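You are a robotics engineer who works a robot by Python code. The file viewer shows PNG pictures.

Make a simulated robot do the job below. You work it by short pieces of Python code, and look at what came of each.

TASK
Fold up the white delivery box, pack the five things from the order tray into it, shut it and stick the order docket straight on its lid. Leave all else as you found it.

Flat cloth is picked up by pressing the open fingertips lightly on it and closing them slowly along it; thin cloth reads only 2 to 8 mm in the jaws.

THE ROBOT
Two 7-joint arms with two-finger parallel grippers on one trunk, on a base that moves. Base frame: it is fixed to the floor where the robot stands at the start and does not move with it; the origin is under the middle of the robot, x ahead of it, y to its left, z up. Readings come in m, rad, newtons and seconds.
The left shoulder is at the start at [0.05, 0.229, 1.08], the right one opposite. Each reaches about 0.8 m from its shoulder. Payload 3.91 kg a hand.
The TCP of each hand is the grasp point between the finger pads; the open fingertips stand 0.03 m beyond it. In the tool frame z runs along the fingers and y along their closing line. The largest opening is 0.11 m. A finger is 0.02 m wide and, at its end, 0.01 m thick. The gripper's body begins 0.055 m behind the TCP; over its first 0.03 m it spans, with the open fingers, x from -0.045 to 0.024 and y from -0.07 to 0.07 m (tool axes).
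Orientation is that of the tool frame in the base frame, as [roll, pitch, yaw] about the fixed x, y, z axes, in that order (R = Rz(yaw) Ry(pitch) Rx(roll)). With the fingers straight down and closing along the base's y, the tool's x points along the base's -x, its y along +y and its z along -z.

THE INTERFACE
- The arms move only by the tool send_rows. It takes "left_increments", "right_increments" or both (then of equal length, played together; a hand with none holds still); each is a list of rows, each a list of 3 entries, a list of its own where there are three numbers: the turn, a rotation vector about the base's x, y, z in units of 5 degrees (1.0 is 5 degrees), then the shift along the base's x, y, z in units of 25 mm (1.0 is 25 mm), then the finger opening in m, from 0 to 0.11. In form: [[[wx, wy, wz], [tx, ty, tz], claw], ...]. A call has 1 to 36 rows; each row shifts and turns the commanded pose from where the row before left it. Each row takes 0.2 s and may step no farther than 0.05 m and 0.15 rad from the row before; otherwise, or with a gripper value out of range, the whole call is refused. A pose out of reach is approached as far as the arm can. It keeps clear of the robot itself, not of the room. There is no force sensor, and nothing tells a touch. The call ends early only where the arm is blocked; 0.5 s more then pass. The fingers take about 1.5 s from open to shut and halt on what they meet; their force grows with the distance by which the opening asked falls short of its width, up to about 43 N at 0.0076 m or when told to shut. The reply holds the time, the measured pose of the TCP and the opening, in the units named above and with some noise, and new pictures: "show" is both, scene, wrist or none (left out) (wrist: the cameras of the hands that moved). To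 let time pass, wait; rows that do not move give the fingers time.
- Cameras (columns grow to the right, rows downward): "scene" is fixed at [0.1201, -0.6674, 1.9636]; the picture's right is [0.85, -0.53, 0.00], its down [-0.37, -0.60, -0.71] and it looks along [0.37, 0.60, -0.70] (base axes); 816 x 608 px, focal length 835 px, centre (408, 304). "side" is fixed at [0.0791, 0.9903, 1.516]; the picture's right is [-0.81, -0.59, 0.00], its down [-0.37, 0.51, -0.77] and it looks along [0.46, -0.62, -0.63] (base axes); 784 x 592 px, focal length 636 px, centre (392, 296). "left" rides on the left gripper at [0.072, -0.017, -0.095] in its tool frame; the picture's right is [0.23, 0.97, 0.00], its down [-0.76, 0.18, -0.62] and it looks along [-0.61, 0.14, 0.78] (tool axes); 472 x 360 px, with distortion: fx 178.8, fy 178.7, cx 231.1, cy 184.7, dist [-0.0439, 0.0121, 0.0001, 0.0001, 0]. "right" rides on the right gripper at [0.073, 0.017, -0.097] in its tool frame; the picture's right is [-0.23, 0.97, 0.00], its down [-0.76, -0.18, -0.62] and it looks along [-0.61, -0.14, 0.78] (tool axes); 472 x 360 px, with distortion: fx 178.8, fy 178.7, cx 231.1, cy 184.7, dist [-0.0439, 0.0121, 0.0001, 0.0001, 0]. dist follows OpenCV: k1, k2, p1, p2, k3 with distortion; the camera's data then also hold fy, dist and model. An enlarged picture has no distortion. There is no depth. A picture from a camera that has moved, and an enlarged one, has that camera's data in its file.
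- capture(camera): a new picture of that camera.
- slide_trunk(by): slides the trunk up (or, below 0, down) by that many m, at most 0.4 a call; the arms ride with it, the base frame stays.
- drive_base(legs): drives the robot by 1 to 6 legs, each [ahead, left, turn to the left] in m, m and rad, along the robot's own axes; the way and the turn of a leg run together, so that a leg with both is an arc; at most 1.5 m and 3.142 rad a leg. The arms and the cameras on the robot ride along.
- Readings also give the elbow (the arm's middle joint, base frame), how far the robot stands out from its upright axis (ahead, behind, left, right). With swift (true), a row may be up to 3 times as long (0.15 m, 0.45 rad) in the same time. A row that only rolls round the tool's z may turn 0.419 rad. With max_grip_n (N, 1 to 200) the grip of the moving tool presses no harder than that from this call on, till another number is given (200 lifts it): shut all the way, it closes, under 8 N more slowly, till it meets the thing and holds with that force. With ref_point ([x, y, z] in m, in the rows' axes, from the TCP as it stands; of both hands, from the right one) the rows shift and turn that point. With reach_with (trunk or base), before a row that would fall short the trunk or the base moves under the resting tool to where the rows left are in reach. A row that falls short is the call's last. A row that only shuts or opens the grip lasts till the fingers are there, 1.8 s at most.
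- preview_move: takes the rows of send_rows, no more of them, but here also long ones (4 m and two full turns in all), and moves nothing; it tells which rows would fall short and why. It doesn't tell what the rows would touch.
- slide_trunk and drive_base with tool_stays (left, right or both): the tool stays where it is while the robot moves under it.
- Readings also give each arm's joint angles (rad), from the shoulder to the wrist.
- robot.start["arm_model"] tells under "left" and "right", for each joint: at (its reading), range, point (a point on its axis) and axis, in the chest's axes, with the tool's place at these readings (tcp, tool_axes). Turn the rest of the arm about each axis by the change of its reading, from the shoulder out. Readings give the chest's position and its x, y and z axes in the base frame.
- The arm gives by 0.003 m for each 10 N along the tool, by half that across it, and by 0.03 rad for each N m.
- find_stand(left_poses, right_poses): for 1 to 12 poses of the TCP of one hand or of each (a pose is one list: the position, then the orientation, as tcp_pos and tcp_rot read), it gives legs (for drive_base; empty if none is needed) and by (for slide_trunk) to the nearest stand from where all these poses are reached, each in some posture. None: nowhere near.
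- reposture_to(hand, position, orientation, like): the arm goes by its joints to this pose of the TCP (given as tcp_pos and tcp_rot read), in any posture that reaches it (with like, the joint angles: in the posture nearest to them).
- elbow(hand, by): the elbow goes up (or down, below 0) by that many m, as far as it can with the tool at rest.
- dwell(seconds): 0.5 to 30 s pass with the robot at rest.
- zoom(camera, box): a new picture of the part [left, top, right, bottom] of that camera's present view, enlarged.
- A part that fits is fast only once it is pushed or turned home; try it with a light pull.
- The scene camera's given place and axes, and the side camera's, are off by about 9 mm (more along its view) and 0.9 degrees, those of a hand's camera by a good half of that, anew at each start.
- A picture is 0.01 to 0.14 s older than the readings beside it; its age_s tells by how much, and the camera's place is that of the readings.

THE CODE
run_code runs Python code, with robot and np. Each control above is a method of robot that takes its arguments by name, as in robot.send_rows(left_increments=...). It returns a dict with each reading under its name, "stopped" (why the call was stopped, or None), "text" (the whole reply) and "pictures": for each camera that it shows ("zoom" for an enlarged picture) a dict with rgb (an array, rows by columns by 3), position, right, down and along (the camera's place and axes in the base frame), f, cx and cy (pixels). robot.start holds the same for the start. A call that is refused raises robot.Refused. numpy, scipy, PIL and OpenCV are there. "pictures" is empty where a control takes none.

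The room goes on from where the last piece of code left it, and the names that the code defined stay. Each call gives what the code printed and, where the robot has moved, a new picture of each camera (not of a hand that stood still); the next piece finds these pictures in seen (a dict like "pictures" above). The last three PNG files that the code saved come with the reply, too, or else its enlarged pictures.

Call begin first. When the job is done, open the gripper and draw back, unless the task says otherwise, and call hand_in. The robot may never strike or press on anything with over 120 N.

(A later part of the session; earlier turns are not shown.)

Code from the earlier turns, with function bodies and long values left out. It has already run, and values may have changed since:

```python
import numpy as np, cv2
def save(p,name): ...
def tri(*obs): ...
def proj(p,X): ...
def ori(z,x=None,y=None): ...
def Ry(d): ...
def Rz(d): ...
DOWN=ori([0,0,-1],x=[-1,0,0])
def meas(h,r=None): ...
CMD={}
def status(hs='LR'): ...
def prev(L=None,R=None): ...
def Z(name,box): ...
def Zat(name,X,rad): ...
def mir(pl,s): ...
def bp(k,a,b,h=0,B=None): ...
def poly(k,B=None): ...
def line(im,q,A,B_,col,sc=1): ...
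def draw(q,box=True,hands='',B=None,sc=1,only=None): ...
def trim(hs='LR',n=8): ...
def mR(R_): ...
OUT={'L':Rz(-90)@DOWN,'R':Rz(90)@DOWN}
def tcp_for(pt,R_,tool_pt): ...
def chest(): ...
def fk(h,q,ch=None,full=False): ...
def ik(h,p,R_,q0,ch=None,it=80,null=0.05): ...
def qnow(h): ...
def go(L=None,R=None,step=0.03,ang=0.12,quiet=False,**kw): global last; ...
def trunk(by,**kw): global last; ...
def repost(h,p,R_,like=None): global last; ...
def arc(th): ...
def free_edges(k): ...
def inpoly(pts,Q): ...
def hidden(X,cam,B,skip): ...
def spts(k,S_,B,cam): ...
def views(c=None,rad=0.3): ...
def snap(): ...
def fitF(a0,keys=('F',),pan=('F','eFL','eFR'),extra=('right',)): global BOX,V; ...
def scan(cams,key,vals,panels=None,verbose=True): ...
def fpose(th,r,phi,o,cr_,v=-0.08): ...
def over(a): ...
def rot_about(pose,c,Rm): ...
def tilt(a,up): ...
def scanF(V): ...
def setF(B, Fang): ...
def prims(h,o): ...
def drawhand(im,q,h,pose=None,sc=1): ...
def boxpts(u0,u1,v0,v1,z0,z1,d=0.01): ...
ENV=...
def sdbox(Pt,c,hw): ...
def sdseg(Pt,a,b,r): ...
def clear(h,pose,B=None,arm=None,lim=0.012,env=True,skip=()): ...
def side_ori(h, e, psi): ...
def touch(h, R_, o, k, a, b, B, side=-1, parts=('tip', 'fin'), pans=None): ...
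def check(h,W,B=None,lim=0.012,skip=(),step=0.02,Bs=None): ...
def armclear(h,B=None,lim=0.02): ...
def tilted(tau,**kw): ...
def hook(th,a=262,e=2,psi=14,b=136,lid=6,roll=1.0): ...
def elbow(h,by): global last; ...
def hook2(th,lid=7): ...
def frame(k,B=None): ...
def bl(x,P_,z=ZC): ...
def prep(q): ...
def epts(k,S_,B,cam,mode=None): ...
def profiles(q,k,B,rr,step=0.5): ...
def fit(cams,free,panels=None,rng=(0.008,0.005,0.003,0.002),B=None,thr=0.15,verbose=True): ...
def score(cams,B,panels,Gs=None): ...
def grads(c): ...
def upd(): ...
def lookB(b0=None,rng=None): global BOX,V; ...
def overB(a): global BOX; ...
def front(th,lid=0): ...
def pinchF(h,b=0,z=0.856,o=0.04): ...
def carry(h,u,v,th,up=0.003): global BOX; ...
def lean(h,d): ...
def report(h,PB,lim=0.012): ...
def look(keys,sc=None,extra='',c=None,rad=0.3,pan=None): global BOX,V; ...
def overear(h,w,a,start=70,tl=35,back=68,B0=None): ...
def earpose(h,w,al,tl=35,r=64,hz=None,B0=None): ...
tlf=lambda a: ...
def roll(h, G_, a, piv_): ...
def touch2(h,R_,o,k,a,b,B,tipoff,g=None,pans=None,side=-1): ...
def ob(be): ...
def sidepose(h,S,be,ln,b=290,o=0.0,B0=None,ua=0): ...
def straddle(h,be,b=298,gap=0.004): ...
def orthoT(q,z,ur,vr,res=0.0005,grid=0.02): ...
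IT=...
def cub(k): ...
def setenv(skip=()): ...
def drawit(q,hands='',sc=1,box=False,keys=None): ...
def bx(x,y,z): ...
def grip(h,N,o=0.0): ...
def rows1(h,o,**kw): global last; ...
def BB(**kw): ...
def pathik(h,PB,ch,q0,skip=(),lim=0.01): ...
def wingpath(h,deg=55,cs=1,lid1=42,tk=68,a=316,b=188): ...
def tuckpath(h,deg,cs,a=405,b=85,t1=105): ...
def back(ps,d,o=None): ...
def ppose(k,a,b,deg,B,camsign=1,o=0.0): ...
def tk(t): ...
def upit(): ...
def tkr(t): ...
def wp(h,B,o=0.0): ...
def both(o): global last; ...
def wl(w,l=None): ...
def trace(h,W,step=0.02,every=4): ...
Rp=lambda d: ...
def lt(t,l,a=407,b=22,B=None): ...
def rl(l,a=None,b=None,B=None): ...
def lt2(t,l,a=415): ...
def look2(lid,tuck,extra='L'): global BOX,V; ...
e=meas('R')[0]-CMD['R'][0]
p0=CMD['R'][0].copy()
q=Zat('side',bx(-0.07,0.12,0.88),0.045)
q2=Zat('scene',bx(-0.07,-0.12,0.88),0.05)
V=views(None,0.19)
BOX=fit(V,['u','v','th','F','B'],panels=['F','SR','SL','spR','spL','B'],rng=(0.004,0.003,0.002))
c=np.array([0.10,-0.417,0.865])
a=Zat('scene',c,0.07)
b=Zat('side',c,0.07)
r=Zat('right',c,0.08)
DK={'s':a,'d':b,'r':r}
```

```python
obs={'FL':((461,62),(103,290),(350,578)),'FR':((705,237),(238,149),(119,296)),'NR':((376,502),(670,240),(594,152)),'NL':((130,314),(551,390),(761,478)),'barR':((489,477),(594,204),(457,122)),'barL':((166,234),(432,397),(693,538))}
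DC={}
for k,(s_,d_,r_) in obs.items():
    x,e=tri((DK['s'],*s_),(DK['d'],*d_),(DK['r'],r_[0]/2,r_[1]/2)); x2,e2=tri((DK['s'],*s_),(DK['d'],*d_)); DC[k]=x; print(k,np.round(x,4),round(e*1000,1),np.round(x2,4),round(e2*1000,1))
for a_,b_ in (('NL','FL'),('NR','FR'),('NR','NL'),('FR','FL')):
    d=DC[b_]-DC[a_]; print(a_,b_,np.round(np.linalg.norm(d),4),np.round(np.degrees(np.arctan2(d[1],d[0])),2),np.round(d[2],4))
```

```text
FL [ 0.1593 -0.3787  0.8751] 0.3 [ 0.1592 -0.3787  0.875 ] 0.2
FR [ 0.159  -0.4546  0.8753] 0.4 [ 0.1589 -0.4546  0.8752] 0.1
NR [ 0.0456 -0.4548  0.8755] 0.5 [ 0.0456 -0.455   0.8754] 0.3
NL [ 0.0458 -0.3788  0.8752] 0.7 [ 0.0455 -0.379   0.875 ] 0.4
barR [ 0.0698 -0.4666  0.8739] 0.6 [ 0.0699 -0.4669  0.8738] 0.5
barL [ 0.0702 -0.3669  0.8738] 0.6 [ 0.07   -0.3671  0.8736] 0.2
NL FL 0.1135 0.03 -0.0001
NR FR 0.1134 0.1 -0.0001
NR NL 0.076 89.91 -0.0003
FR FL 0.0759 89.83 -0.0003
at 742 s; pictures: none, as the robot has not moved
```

```python
BOX.update(lid=90.9,tuck=88.5,wL=89,wR=89); upit()
for k in IT: ENV.pop(k,None)
pr=[]
for u in np.linspace(0.075,0.187,20):
    for v in np.linspace(-0.476,-0.357,20): pr.append([u,v,0.874])
for v in np.linspace(-0.476,-0.357,30):
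    for z in np.linspace(0.80,0.874,16): pr.append([0.075,v,z])
for v in np.linspace(-0.467,-0.367,30): pr+= [[0.070,v,0.874],[0.070,v,0.871]]
ENV['printer']=np.array(pr)
for cs in (1,-1):
    Rh=ori([1,0,0],x=[0,cs,0])
    g=(np.array([0.035,-0.4167,0.875]),Rh,0.02)
    Rpl=Rz(BOX['th'])@Ry(9)@Rh; pl=(bx(-0.068,0,0.886+0.1245*np.sin(np.radians(9))),Rpl,0.006)
    best=None
    for q0 in ([0.6,0.6,-1,1.5,0,0.5,0],[0.6,0.6,-1,1.5,1.5,-0.7,0],[0.6,0.6,-1,1.5,-1.5,-0.7,1.5],[0.6,0.6,-1,1.5,-1.5,-0.7,-1],[0.6,0.6,-1,1.5,1.5,0.7,-1.5],[0.6,0.6,-1,1.5,1.5,0.7,1.5]):
        PB=[(g,BOX),((g[0]+[-0.03,0,0.05],Rh,0.0),BOX),((np.array([-0.07,-0.25,0.94]),Rh,0.0),BOX),((pl[0]+[0,0,0.04],Rpl,0.0),BOX),(pl,BOX)]
        em,mg,worst,out=pathik('R',PB,chest(),q0,lim=0.015)
        print(cs,'e %.4f mg %.2f'%(em,mg),np.round(out[0][0],2),np.round(out[-1][0],2))
    print(worst)
print(qnow('R'))
```

```text
1 e 0.0000 mg 0.40 [ 0.18  0.63 -0.44  1.32  1.28  0.34  1.  ] [ 0.04  0.02 -0.86  1.7   1.92  0.95 -0.3 ]
1 e 0.0000 mg 0.26 [ 0.12  0.25  0.12  1.32  2.33 -0.21 -0.53] [-0.06 -0.09 -0.73  1.7   1.83  0.8  -0.36]
1 e 0.3177 mg 0.00 [ 0.3   0.77 -0.74  1.32 -1.57 -0.51  3.  ] [-0.09 -0.11 -0.7   1.7  -1.34 -0.76  2.77]
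1 e 0.0000 mg 0.12 [ 0.49  0.87 -1.08  1.32 -1.4  -0.67 -2.18] [ 1.02  0.18 -1.98  1.7  -0.42 -1.73 -2.74]
1 e 0.0000 mg 0.54 [ 0.39  0.83 -0.9   1.32  1.65  0.59  0.94] [ 0.27  0.16 -1.13  1.7   2.09  1.2  -0.17]
1 e 0.0000 mg 0.54 [ 0.42  0.84 -0.96  1.32  1.68  0.62  0.95] [ 0.3   0.18 -1.17  1.7   2.11  1.23 -0.15]
{'printer:tip': 7.8, 'F:fin': 5.5, 'lid:tip': 3.4, 'lid:fin': 3.4, 'tuck:fin': 7.1}
-1 e 0.0000 mg 0.17 [ 0.11  0.32  0.03  1.32 -0.41  0.16 -0.86] [-0.1  -0.13 -0.68  1.7  -1.35 -0.74 -0.38]
-1 e 0.0000 mg 0.48 [ 0.28  0.75 -0.68  1.32 -1.63 -0.48  0.94] [ 0.14  0.09 -0.98  1.7  -1.15 -1.06 -0.24]
-1 e 0.0000 mg 0.54 [ 0.46  0.86 -1.04  1.32 -1.42 -0.65  0.95] [ 0.35  0.2  -1.22  1.7  -0.99 -1.27 -0.12]
-1 e 0.0000 mg 0.54 [ 0.39  0.83 -0.91  1.32 -1.49 -0.59  0.94] [ 0.27  0.16 -1.13  1.7  -1.05 -1.2  -0.17]
-1 e 0.0000 mg 0.08 [ 0.42  0.84 -0.97  1.32  1.69  0.62 -2.2 ] [ 0.94  0.21 -1.9   1.7   2.64  1.69 -2.82]
-1 e 0.3179 mg 0.00 [ 0.3   0.77 -0.74  1.32  1.57  0.51  3.  ] [-0.09 -0.11 -0.7   1.7   1.8   0.76  2.77]
{'printer:tip': 7.8, 'F:fin': 5.5, 'lid:tip': 3.4, 'lid:fin': 3.4, 'tuck:fin': 7.1}
[ 1.276  1.012 -1.185  1.517  1.41  -1.693 -1.075]
at 742 s; pictures: none, as the robot has not moved
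```

```python
Rh=ori([1,0,0],x=[0,-1,0])
W=[(np.array([-0.04,-0.40,0.99]),Ry(-45)@OUT['R'],0.02),(np.array([-0.03,-0.40,0.95]),Rh),(np.array([-0.025,-0.4167,0.885]),),(np.array([-0.005,-0.4167,0.875]),)]
trace('R',W,every=3); check('R',W,lim=0.02); prev(R=W)
```

```text
0 [-0.049 -0.417  1.016] e 0.000 mg 0.43 [ 1.24  1.07 -1.18  1.61  1.36 -1.58 -1.04]
3 [-0.044 -0.409  1.003] e 0.000 mg 0.65 [ 1.12  1.21 -1.17  1.86  1.14 -1.22 -0.9 ]
6 [-0.04 -0.4   0.99] e 0.000 mg 0.50 [ 0.96  1.3  -1.2   2.01  0.71 -0.88 -0.61]
9 [-0.036 -0.4    0.973] e 0.000 mg 0.49 [ 0.71  1.31 -1.17  2.03 -0.05 -0.69 -0.06]
12 [-0.031 -0.4    0.956] e 0.000 mg 0.62 [ 0.44  1.2  -1.07  1.89 -0.86 -0.74  0.5 ]
15 [-0.028 -0.408  0.918] e 0.000 mg 0.82 [ 0.37  1.08 -1.07  1.7  -1.2  -0.79  0.76]
18 [-0.015 -0.417  0.88 ] e 0.000 mg 1.00 [ 0.38  0.99 -1.09  1.51 -1.34 -0.77  0.9 ]
19 [-0.005 -0.417  0.875] e 0.000 mg 1.05 [ 0.4   0.96 -1.1   1.46 -1.36 -0.76  0.92]
R ik err 0.0000 margin 0.47 q [ 0.4   0.96 -1.09  1.46 -1.36 -0.75  0.92] elbow [-0.417 -0.524  1.047] {}
every row is in reach
at 742 s; pictures: scene, side
```

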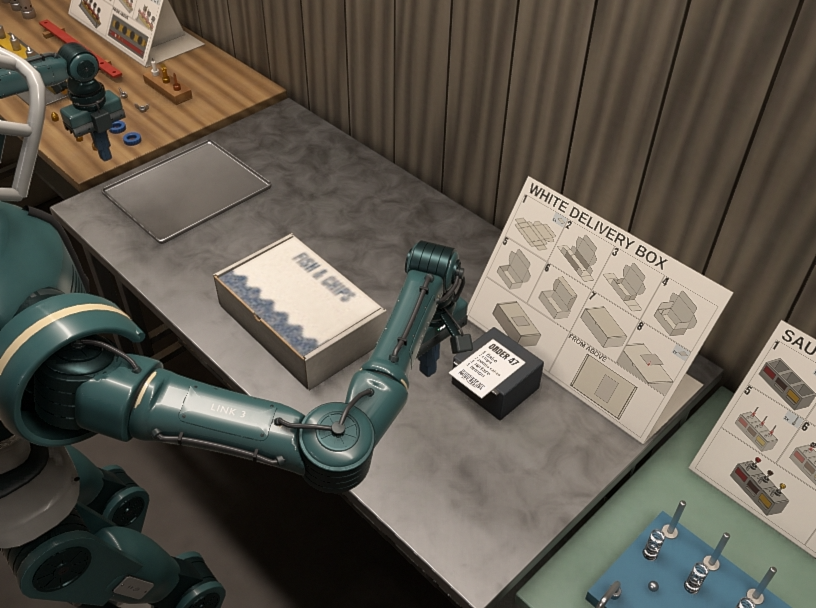

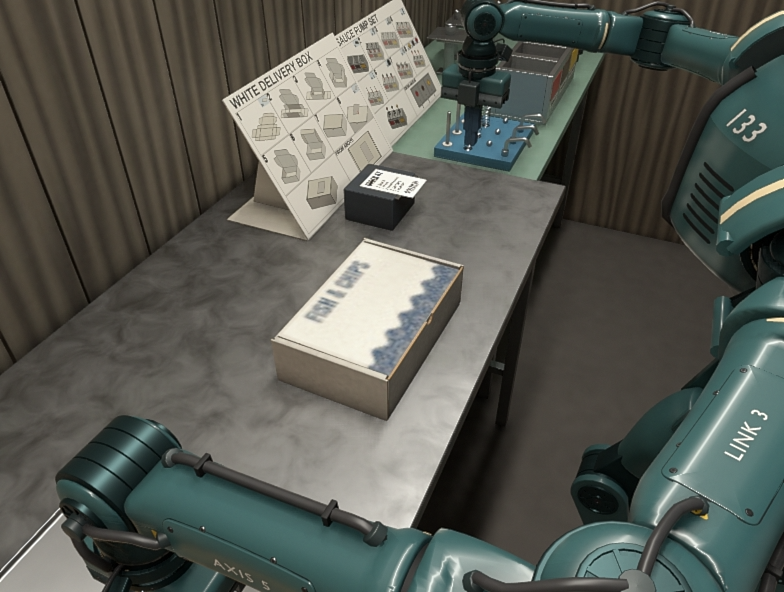

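```python
go(R=W[:3],step=0.02); go(R=W[3:],step=0.01); trim('R',8); go(R=[(np.array([-0.003,-0.4167,0.875]),Rh,0.02)])
def drawdk(q,C,hands='R',sc=1):
    im=draw(q,box=False,hands=hands,sc=sc)
    for i in range(4): line(im,q,C[i],C[(i+1)%4],(255,0,0),sc)
    return im
C0=[DC[k] for k in ('NL','FL','FR','NR')]
c=np.array([0.045,-0.417,0.875])
save(drawdk(Zat('scene',c,0.06),C0),'a.png'); save(drawdk(Zat('side',c,0.06),C0),'b.png'); save(drawdk(Zat('right',c,0.06),C0,sc=2),'c.png')
```

```text
R p [-0.025  -0.4141  0.8851] err mm [0.  2.6 0.1] deg [ 0.2 -0.1  0.1] open 0.0205 q [ 0.38  1.02 -1.11  1.56 -1.32 -0.8   0.89]
R p [-0.0038 -0.4175  0.8753] err mm [ 1.2 -0.8  0.3] deg [ 0.1 -0.1 -0. ] open 0.0205 q [ 0.42  0.96 -1.11  1.45 -1.36 -0.76  0.93]
trim R [ 0.   0.1 -0. ] [ 0.06 -0.07 -0.01] sd [0.5 0.5 1. ]
R p [-0.0032 -0.4175  0.875 ] err mm [-0.2 -0.8  0. ] deg [ 0.1  0.  -0. ] open 0.0205 q [ 0.42  0.96 -1.11  1.45 -1.36 -0.76  0.93]
at 752 s; pictures: scene, right, side, a.png, b.png, c.png
```

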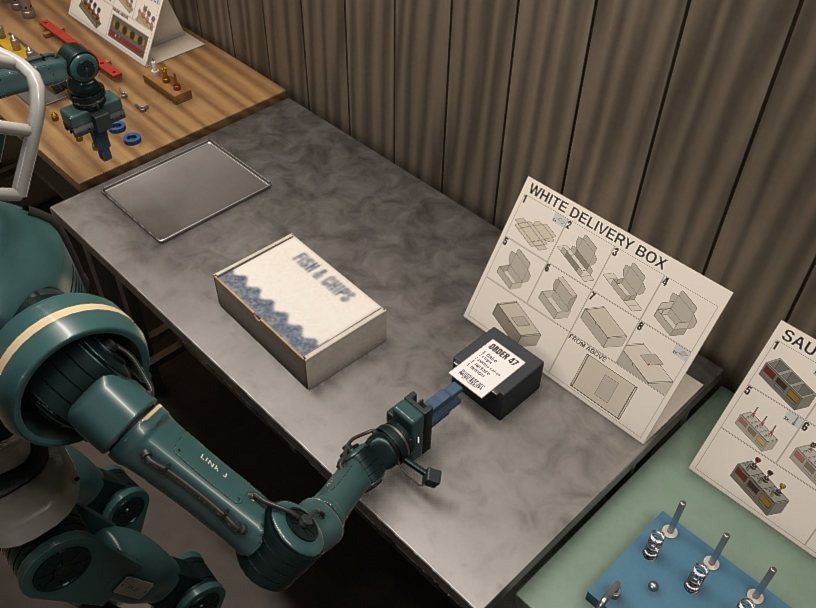

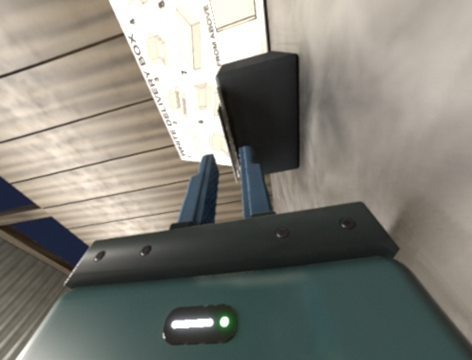

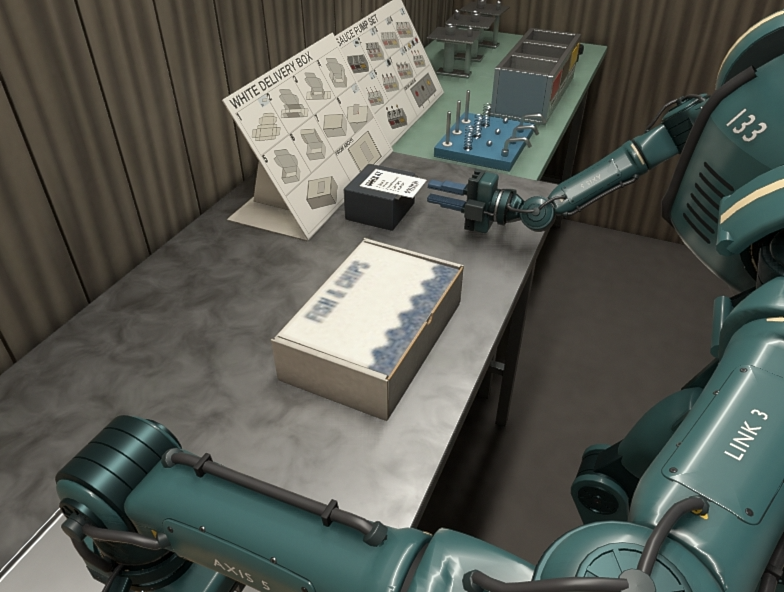

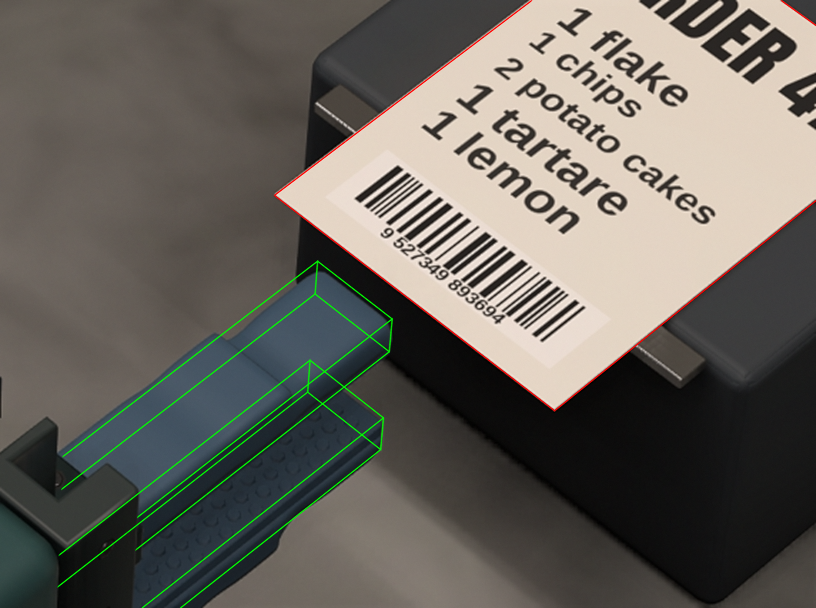

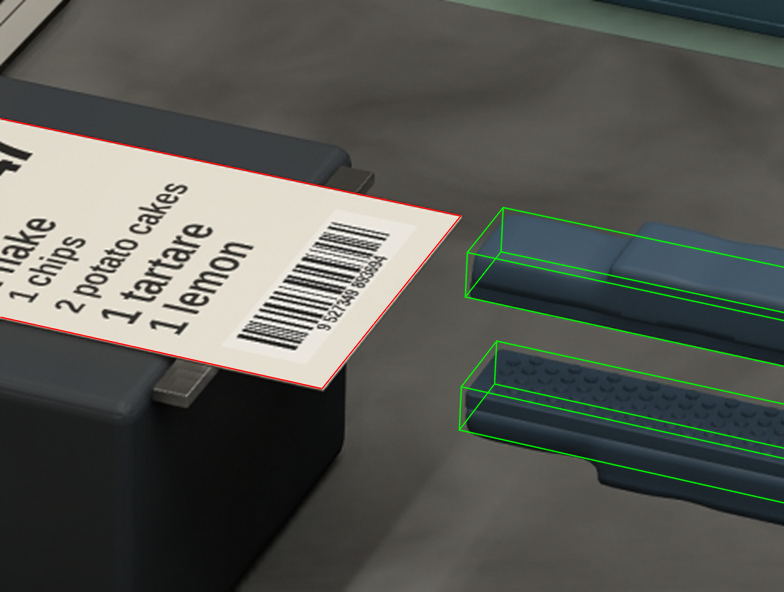

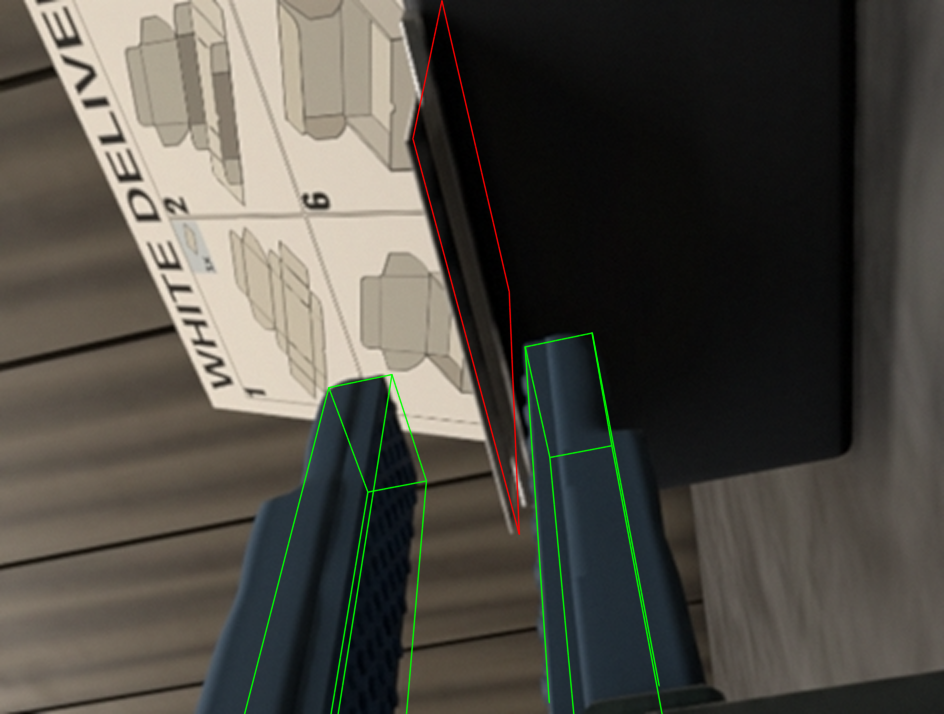

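```python
g=np.array([0.0345,-0.4165,0.8757])
go(R=[(g+[-0.015,0,0],),(g,)],step=0.006)
rows1('R',0.010); rows1('R',0.005); rows1('R',0.0)
c=np.array([0.07,-0.417,0.875])
save(Zat('side',c,0.06)['rgb'],'a.png')
go(R=[(g+[0,0,0.003],)],step=0.001)
go(R=[(g+[-0.002,0,0.008],)],step=0.002)
save(Zat('side',c,0.06)['rgb'],'b.png'); save(cv2.resize(Zat('right',c,0.07)['rgb'],None,fx=2,fy=2,interpolation=cv2.INTER_CUBIC),'c.png')
```

```text
R p [ 0.035  -0.4167  0.8766] err mm [ 0.5 -0.2  0.9] deg [ 0.1 -0.1 -0. ] open 0.0205 q [ 0.5   0.87 -1.1   1.31 -1.4  -0.68  0.97]
R p [ 0.0351 -0.4166  0.8766] err mm [ 0.6 -0.1  0.9] deg [ 0.2 -0.1 -0. ] open 0.0102 q [ 0.5   0.87 -1.1   1.31 -1.39 -0.68  0.97]
R p [ 0.0351 -0.4166  0.8766] err mm [ 0.6 -0.1  0.9] deg [ 0.1 -0.1 -0. ] open 0.0052 q [ 0.5   0.87 -1.1   1.31 -1.39 -0.68  0.97]
R p [ 0.035  -0.4165  0.8766] err mm [ 0.5 -0.   0.9] deg [ 0.1 -0.1 -0. ] open 0.0000 q [ 0.5   0.87 -1.1   1.31 -1.39 -0.68  0.97]
R p [ 0.0356 -0.4165  0.8797] err mm [ 1.1 -0.   1. ] deg [ 0.1 -0.1 -0. ] open 0.0000 q [ 0.5   0.88 -1.1   1.33 -1.38 -0.68  0.96]
R p [ 0.0316 -0.4156  0.8837] err mm [-0.9  0.9  0. ] deg [ 0.1  0.  -0. ] open 0.0000 q [ 0.49  0.89 -1.09  1.36 -1.36 -0.68  0.93]
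at 757 s; pictures: scene, right, side, a.png, b.png, c.png
```

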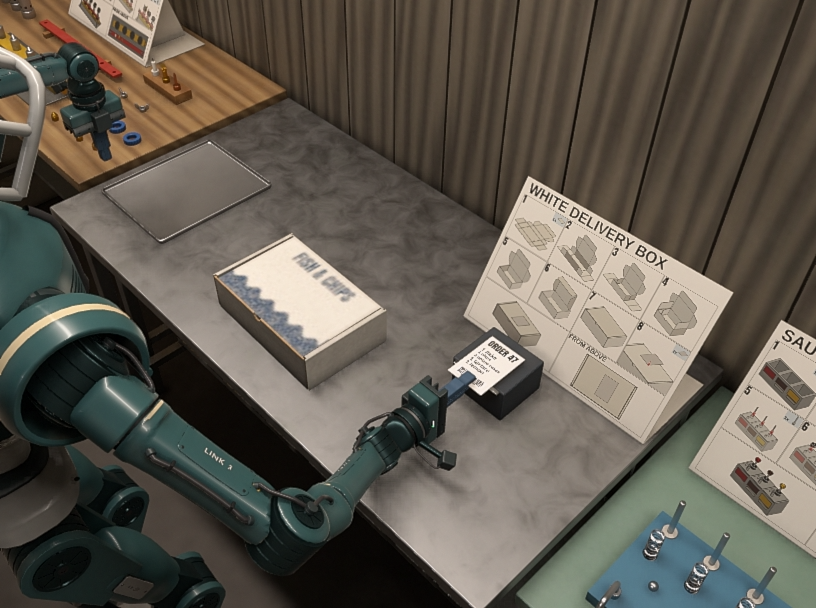

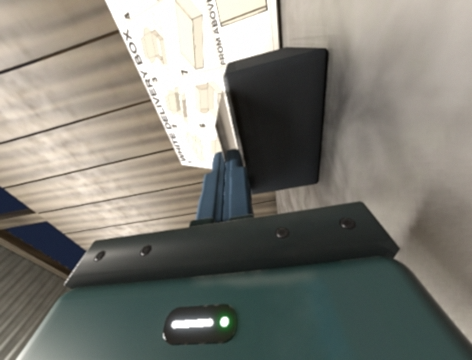

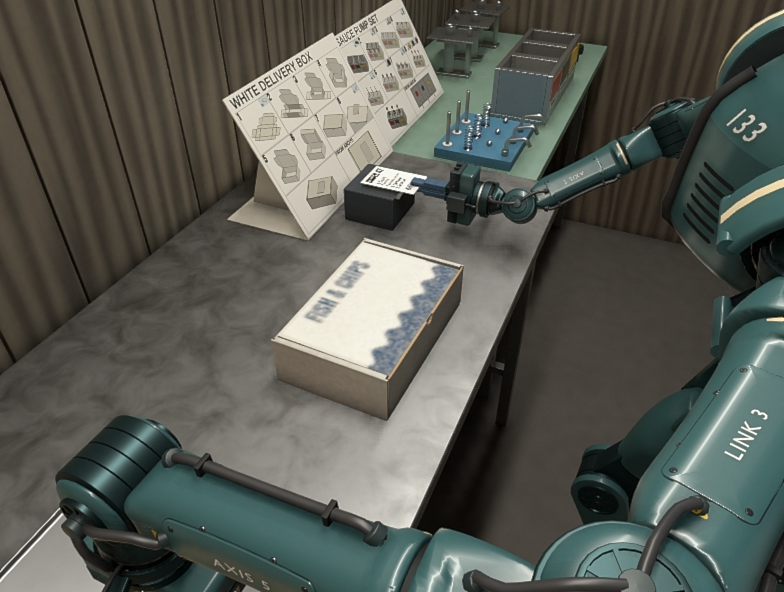

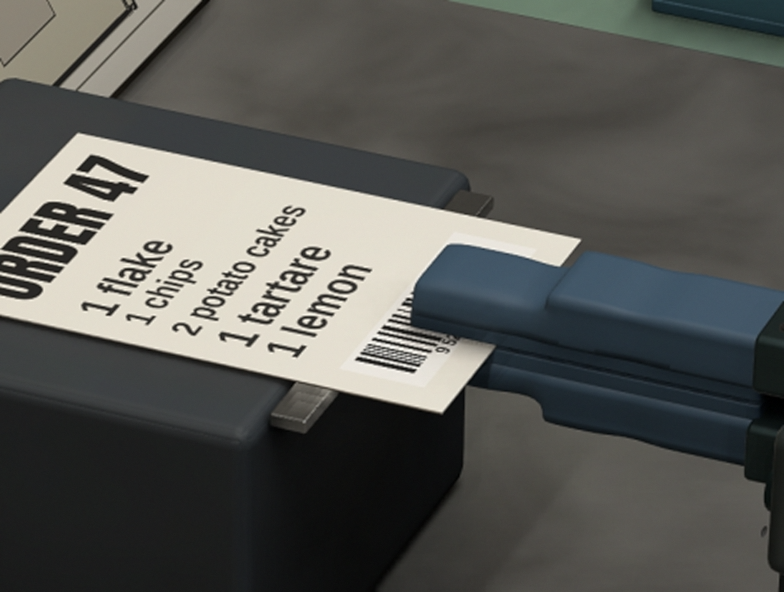

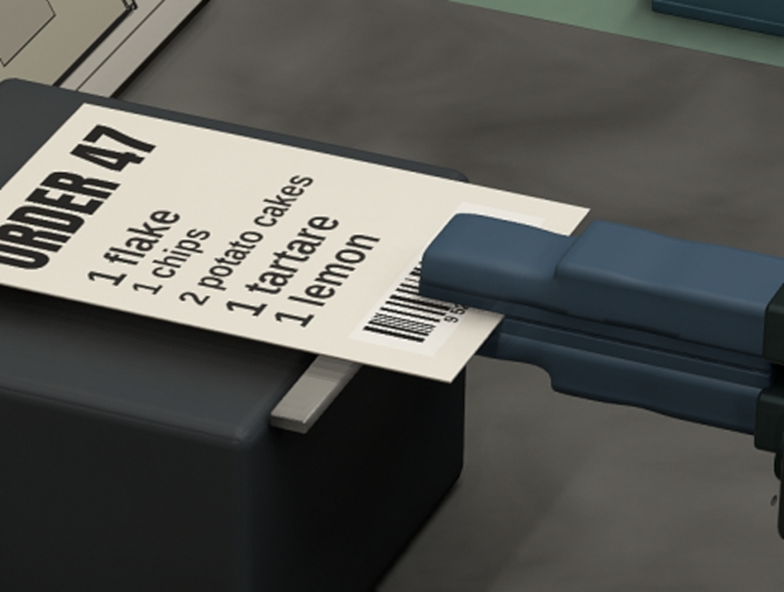

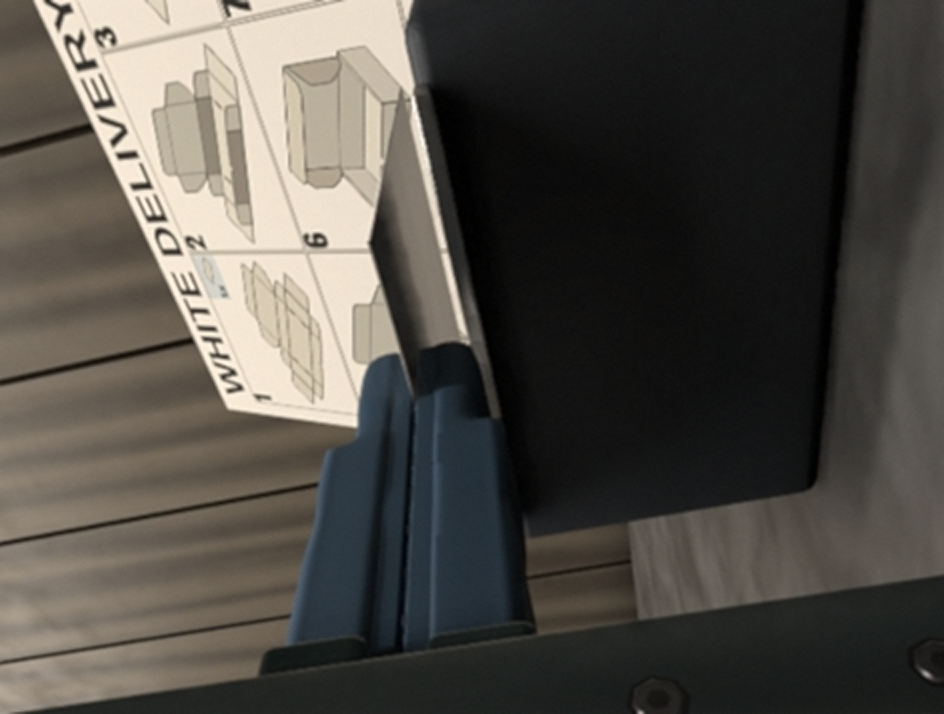

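```python
DT=[np.array([x,0,z]) for x,z in ((-0.038,0.0107),(-0.038,0.1242),(0.038,0.1242),(0.038,0.0107))]   # NL,FL,FR,NR in the tool frame
def dkc(ps=None):
    p,R_,o=ps or meas('R'); return [p+R_@d for d in DT]
TH=9
Rpl=Rz(BOX['th'])@Ry(TH)@Rh
far=bx(0.0577,0,0.886)
pl=far-Rpl[:,2]*0.1242; print(pl)
W=[(np.array([0.0,-0.41,0.93]),),(np.array([-0.06,-0.33,0.965]),),(np.array([-0.085,-0.12,0.965]),Rpl),(pl+[0,0,0.035],),(pl+[0,0,0.022],)]
check('R',W,lim=0.02); prev(R=W)
go(R=W,step=0.02); trim('R',8); go(R=[(pl+[0,0,0.02],Rpl)])
c=bx(0,0,0.895)
a=Zat('scene',c,0.12); b=Zat('side',c,0.12)
save(drawdk(a,dkc(),''),'a.png'); save(drawdk(b,dkc(),''),'b.png')
```

```text
[-0.0883 -0.0502  0.9054]
R ik err 0.0000 margin 0.44 q [ 0.45  0.22 -1.29  1.76 -0.9  -1.36 -0.13] elbow [-0.363 -0.331  0.947] {}
every row is in reach
R p [-0.0882 -0.0473  0.9285] err mm [0.1 2.9 1.1] deg [ 0.1 -0.3 -0. ] open 0.0000 q [ 0.46  0.22 -1.31  1.74 -0.89 -1.38 -0.11]
trim R [1.  1.9 1.3] [ 0.11 -0.21 -0.02] sd [0.9 0.4 0.5]
R p [-0.088  -0.0501  0.9244] err mm [ 0.3  0.1 -1. ] deg [-0.2  0.2 -0. ] open 0.0000 q [ 0.46  0.23 -1.31  1.75 -0.89 -1.37 -0.11]
at 767 s; pictures: scene, right, side, a.png, b.png
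```

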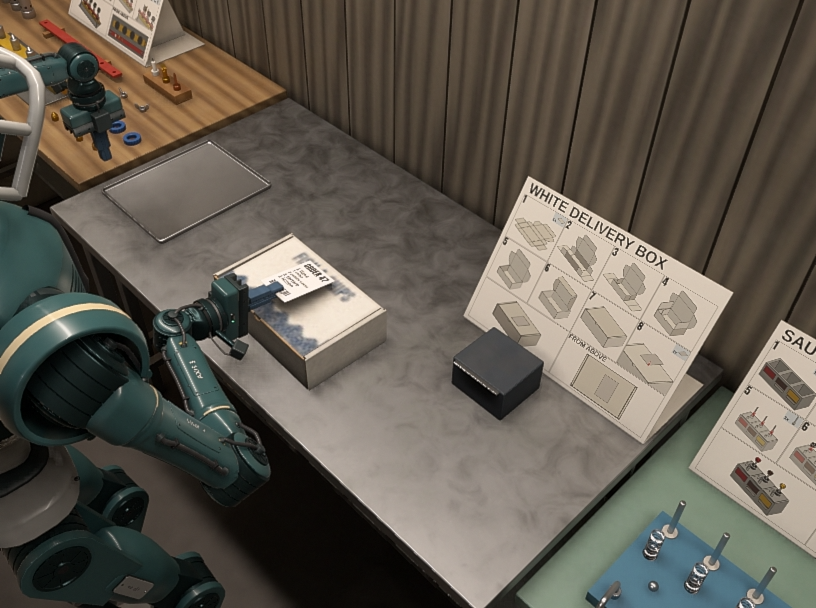

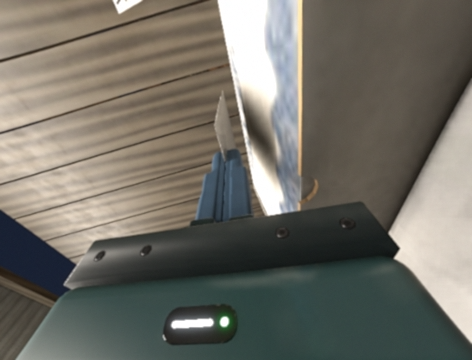

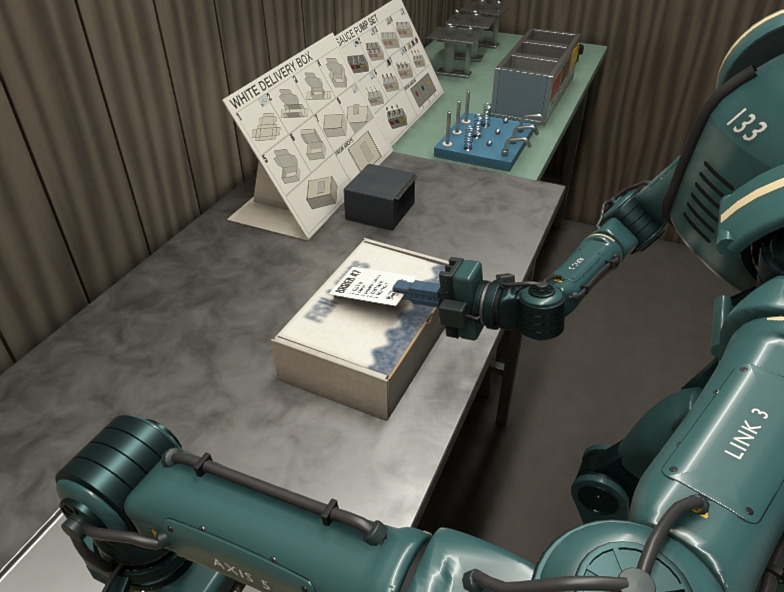

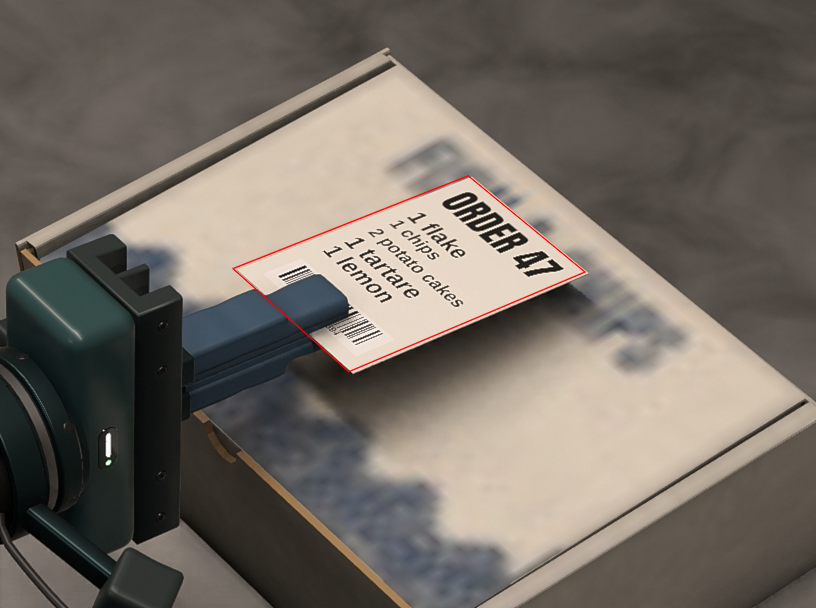

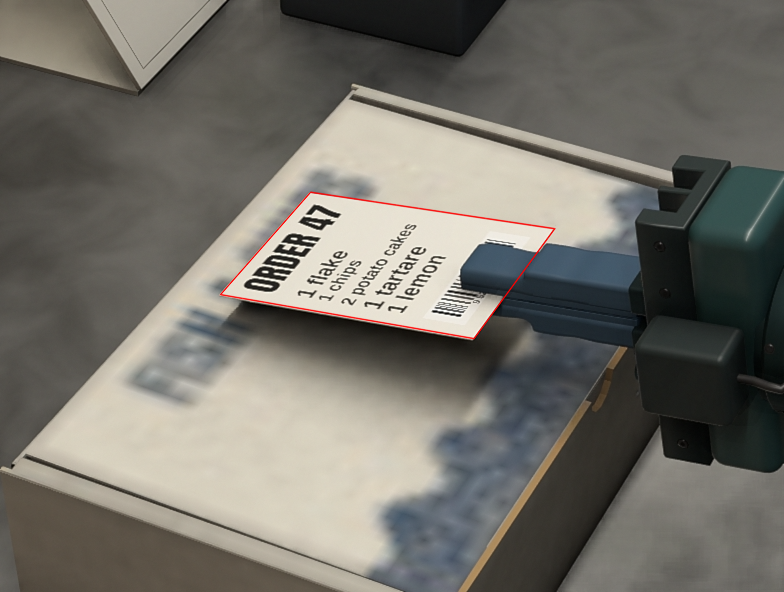

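```python
for nm,s_,d_ in (('lid BL',(396,65),(26,461)),('lid BR',(803,405),(350,97))):
    x,e=tri((a,*s_),(b,*d_)); print(nm,np.round(x,4),round(e*1000,1),np.round(Rz(-BOX['th'])@(x-[BOX['u'],BOX['v'],0]),4))
# height of the printed lid face by matching the two views
A_=Zat('scene',bx(0,0,0.885),0.17); B_=Zat('side',bx(0,0,0.885),0.17)
def patch(q,z,xr,yr):
    xs=np.arange(*xr,0.0005); ys=np.arange(*yr,0.0005); G=np.array([bx(x,y,z) for x in xs for y in ys]); uv=proj(q,G).astype(np.float32)
    g=cv2.cvtColor(q['rgb'],cv2.COLOR_RGB2GRAY).astype(np.float32)
    I=cv2.remap(g,uv[:,0].reshape(len(xs),-1),uv[:,1].reshape(len(xs),-1),cv2.INTER_LINEAR); I=I-cv2.GaussianBlur(I,(0,0),14); return I/np.linalg.norm(I)
for nm,xr,yr in (('text R',(0.04,0.078),(-0.095,-0.065)),('text L',(0.04,0.078),(0.065,0.095)),('wave R',(-0.075,-0.03),(-0.12,-0.07)),('wave L',(-0.07,-0.03),(0.075,0.12))):
    zs=np.arange(0.880,0.892,0.0005); sc_=[(patch(A_,z,xr,yr)*patch(B_,z,xr,yr)).sum() for z in zs]; print(nm,round(zs[int(np.argmax(sc_))],4),round(max(sc_),2))
Rd=Rz(BOX['th'])@DOWN
pin=bx(0.0577+0.002,0,0.8875+0.03)
WLp=[(np.array([-0.02,0.25,1.0]),Rd,0.036),(pin+[0,0.06,0.06],),(pin+[0,0,0.04],),(pin,)]
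trace('L',WLp,every=8); prev(L=WLp)
```

```text
lid BL [0.0716 0.0786 0.8821] 1.1 [0.0902 0.1345 0.8821]
lid BR [ 0.0607 -0.1903  0.8837] 1.1 [ 0.0889 -0.1346  0.8837]
text R 0.8845 0.97
text L 0.8845 0.99
wave R 0.883 0.52
wave L 0.8825 0.64
0 [-0.094  0.462  0.982] e 0.000 mg 0.53 [ 1.33  1.28 -1.42  1.36  1.52 -1.48 -1.37]
8 [-0.045  0.321  0.994] e 0.000 mg 0.45 [ 1.37  1.02 -1.41  1.47  1.47 -1.55 -0.07]
16 [-0.003  0.175  0.993] e 0.000 mg 0.42 [ 1.4   0.66 -1.43  1.36  1.43 -1.58  0.66]
24 [0.032 0.024 0.979] e 0.000 mg 0.45 [ 1.41  0.21 -1.46  0.99  1.4  -1.56  0.74]
31 [ 0.036 -0.055  0.918] e 0.000 mg 0.30 [ 1.34 -0.11 -1.5   0.59  1.36 -1.43  0.67]
every row is in reach
at 767 s; pictures: scene, side, 1072_zoom.png, 1073_zoom.png
```

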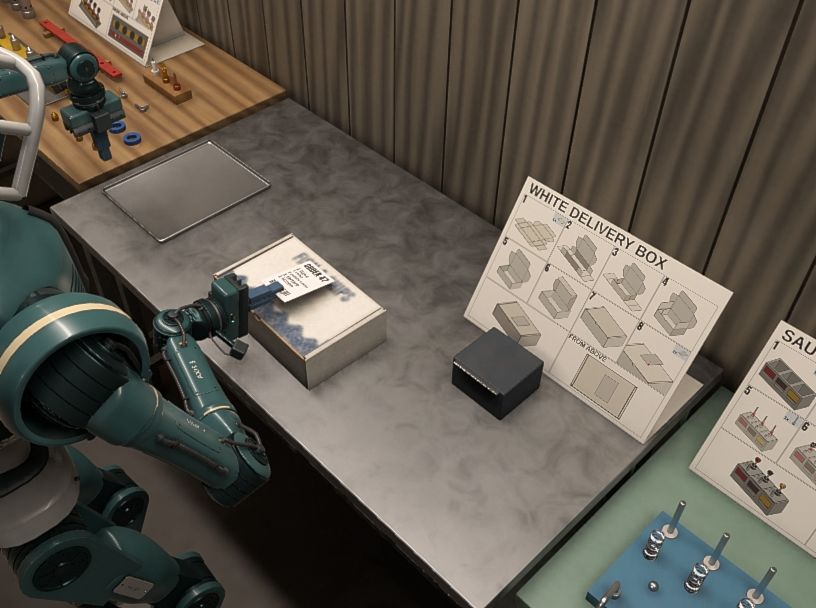

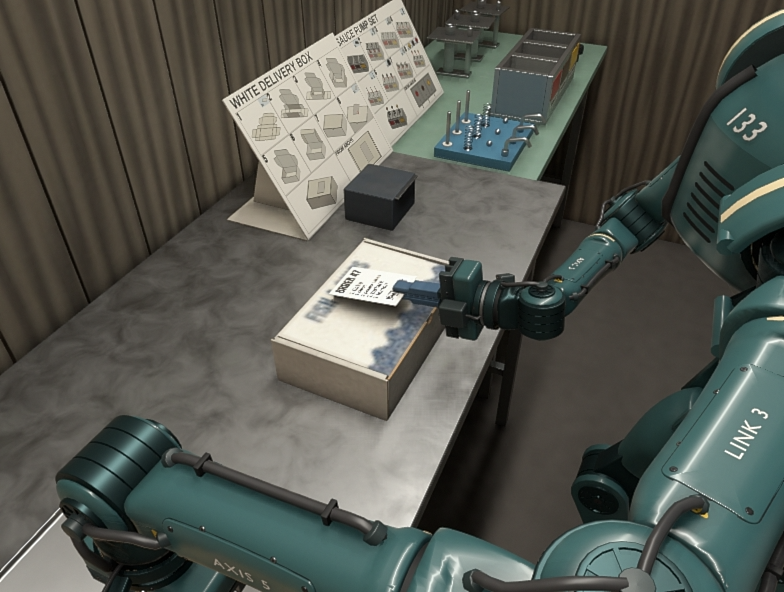

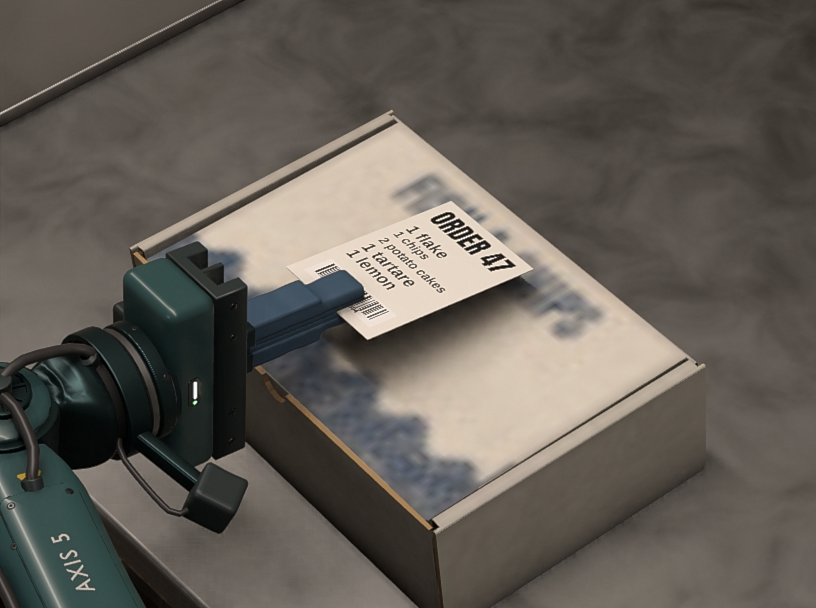

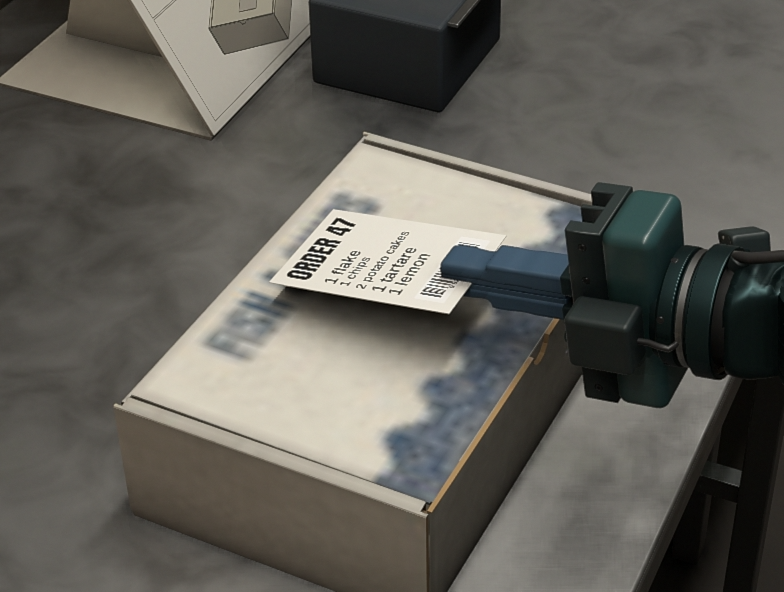

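```python
TH=8
Rpl=Rz(BOX['th'])@Ry(TH)@Rh
far=bx(0.0572,0,0.8852); pl=far-Rpl[:,2]*0.1242
pin=bx(0.0582,0,0.8862+0.03)
go(L=[(np.array([-0.02,0.25,1.0]),Rd,0.036),(pin+[0,0.06,0.07],),(pin+[0,0,0.045],)],R=[(pl+[0,0,0.012],Rpl)])
trim('LR',8)
go(L=[(pin+[0,0,0.02],Rd)],R=[(pl+[0,0,0.008],Rpl)],step=0.008)
go(R=[(pl+[0,0,0.003],),(pl,)],step=0.002)
go(L=[(pin+[0,0,0.005],)],step=0.004)
print(np.round([Rz(-BOX['th'])@(x-[BOX['u'],BOX['v'],0]) for x in dkc()],4))
c=bx(0.01,0,0.89)
save(drawdk(Zat('scene',c,0.08),dkc(),'L'),'a.png'); save(Zat('side',c,0.08)['rgb'],'b.png'); save(cv2.resize(Zat('right',bx(0.03,0,0.89),0.06)['rgb'],None,fx=2,fy=2,interpolation=cv2.INTER_CUBIC),'c.png')
```

```text
L p [ 0.0354 -0.0541  0.9608] err mm [ 0.6  0.6 -0.4] deg [ 0.1 -0.2 -0.1] open 0.0360 q [ 1.39 -0.06 -1.43  0.7   1.34 -1.53  0.72]
R p [-0.0892 -0.0491  0.9149] err mm [-0.   1.2  0.4] deg [ 0.1  0.1 -0.1] open 0.0000 q [ 0.45  0.22 -1.32  1.71 -0.93 -1.36 -0.07]
trim L [ 0.7 -1.   0.1] [ 0.11 -0.18 -0.17] sd [0.3 0.5 0.4]
trim R [ 0.3 -0.3 -0.4] [ 0.06  0.15 -0.07] sd [0.8 0.6 0.7]
L p [ 0.0342 -0.0539  0.9347] err mm [-0.6  0.7 -1.5] deg [-0.2  0.2 -0.3] open 0.0360 q [ 1.36 -0.08 -1.48  0.66  1.36 -1.47  0.7 ]
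R p [-0.0887 -0.0501  0.9098] err mm [ 0.4  0.1 -0.7] deg [ 0.1  0.1 -0.1] open 0.0000 q [ 0.46  0.22 -1.34  1.7  -0.93 -1.36 -0.05]
R p [-0.0896 -0.0502  0.903 ] err mm [-0.5  0.   0.5] deg [ 0.1  0.  -0.1] open 0.0000 q [ 0.45  0.22 -1.34  1.68 -0.94 -1.35 -0.03]
L p [ 0.035  -0.0547  0.9215] err mm [ 0.2 -0.1  0.3] deg [-0.3  0.2 -0.4] open 0.0360 q [ 1.34 -0.1  -1.48  0.62  1.35 -1.45  0.68]
[[-0.0558  0.0379  0.9014]
 [ 0.0566  0.0378  0.8855]
 [ 0.0565 -0.0382  0.8856]
 [-0.0559 -0.0381  0.9014]]
at 781 s; pictures: scene, right, left, side, a.png, b.png, c.png
```

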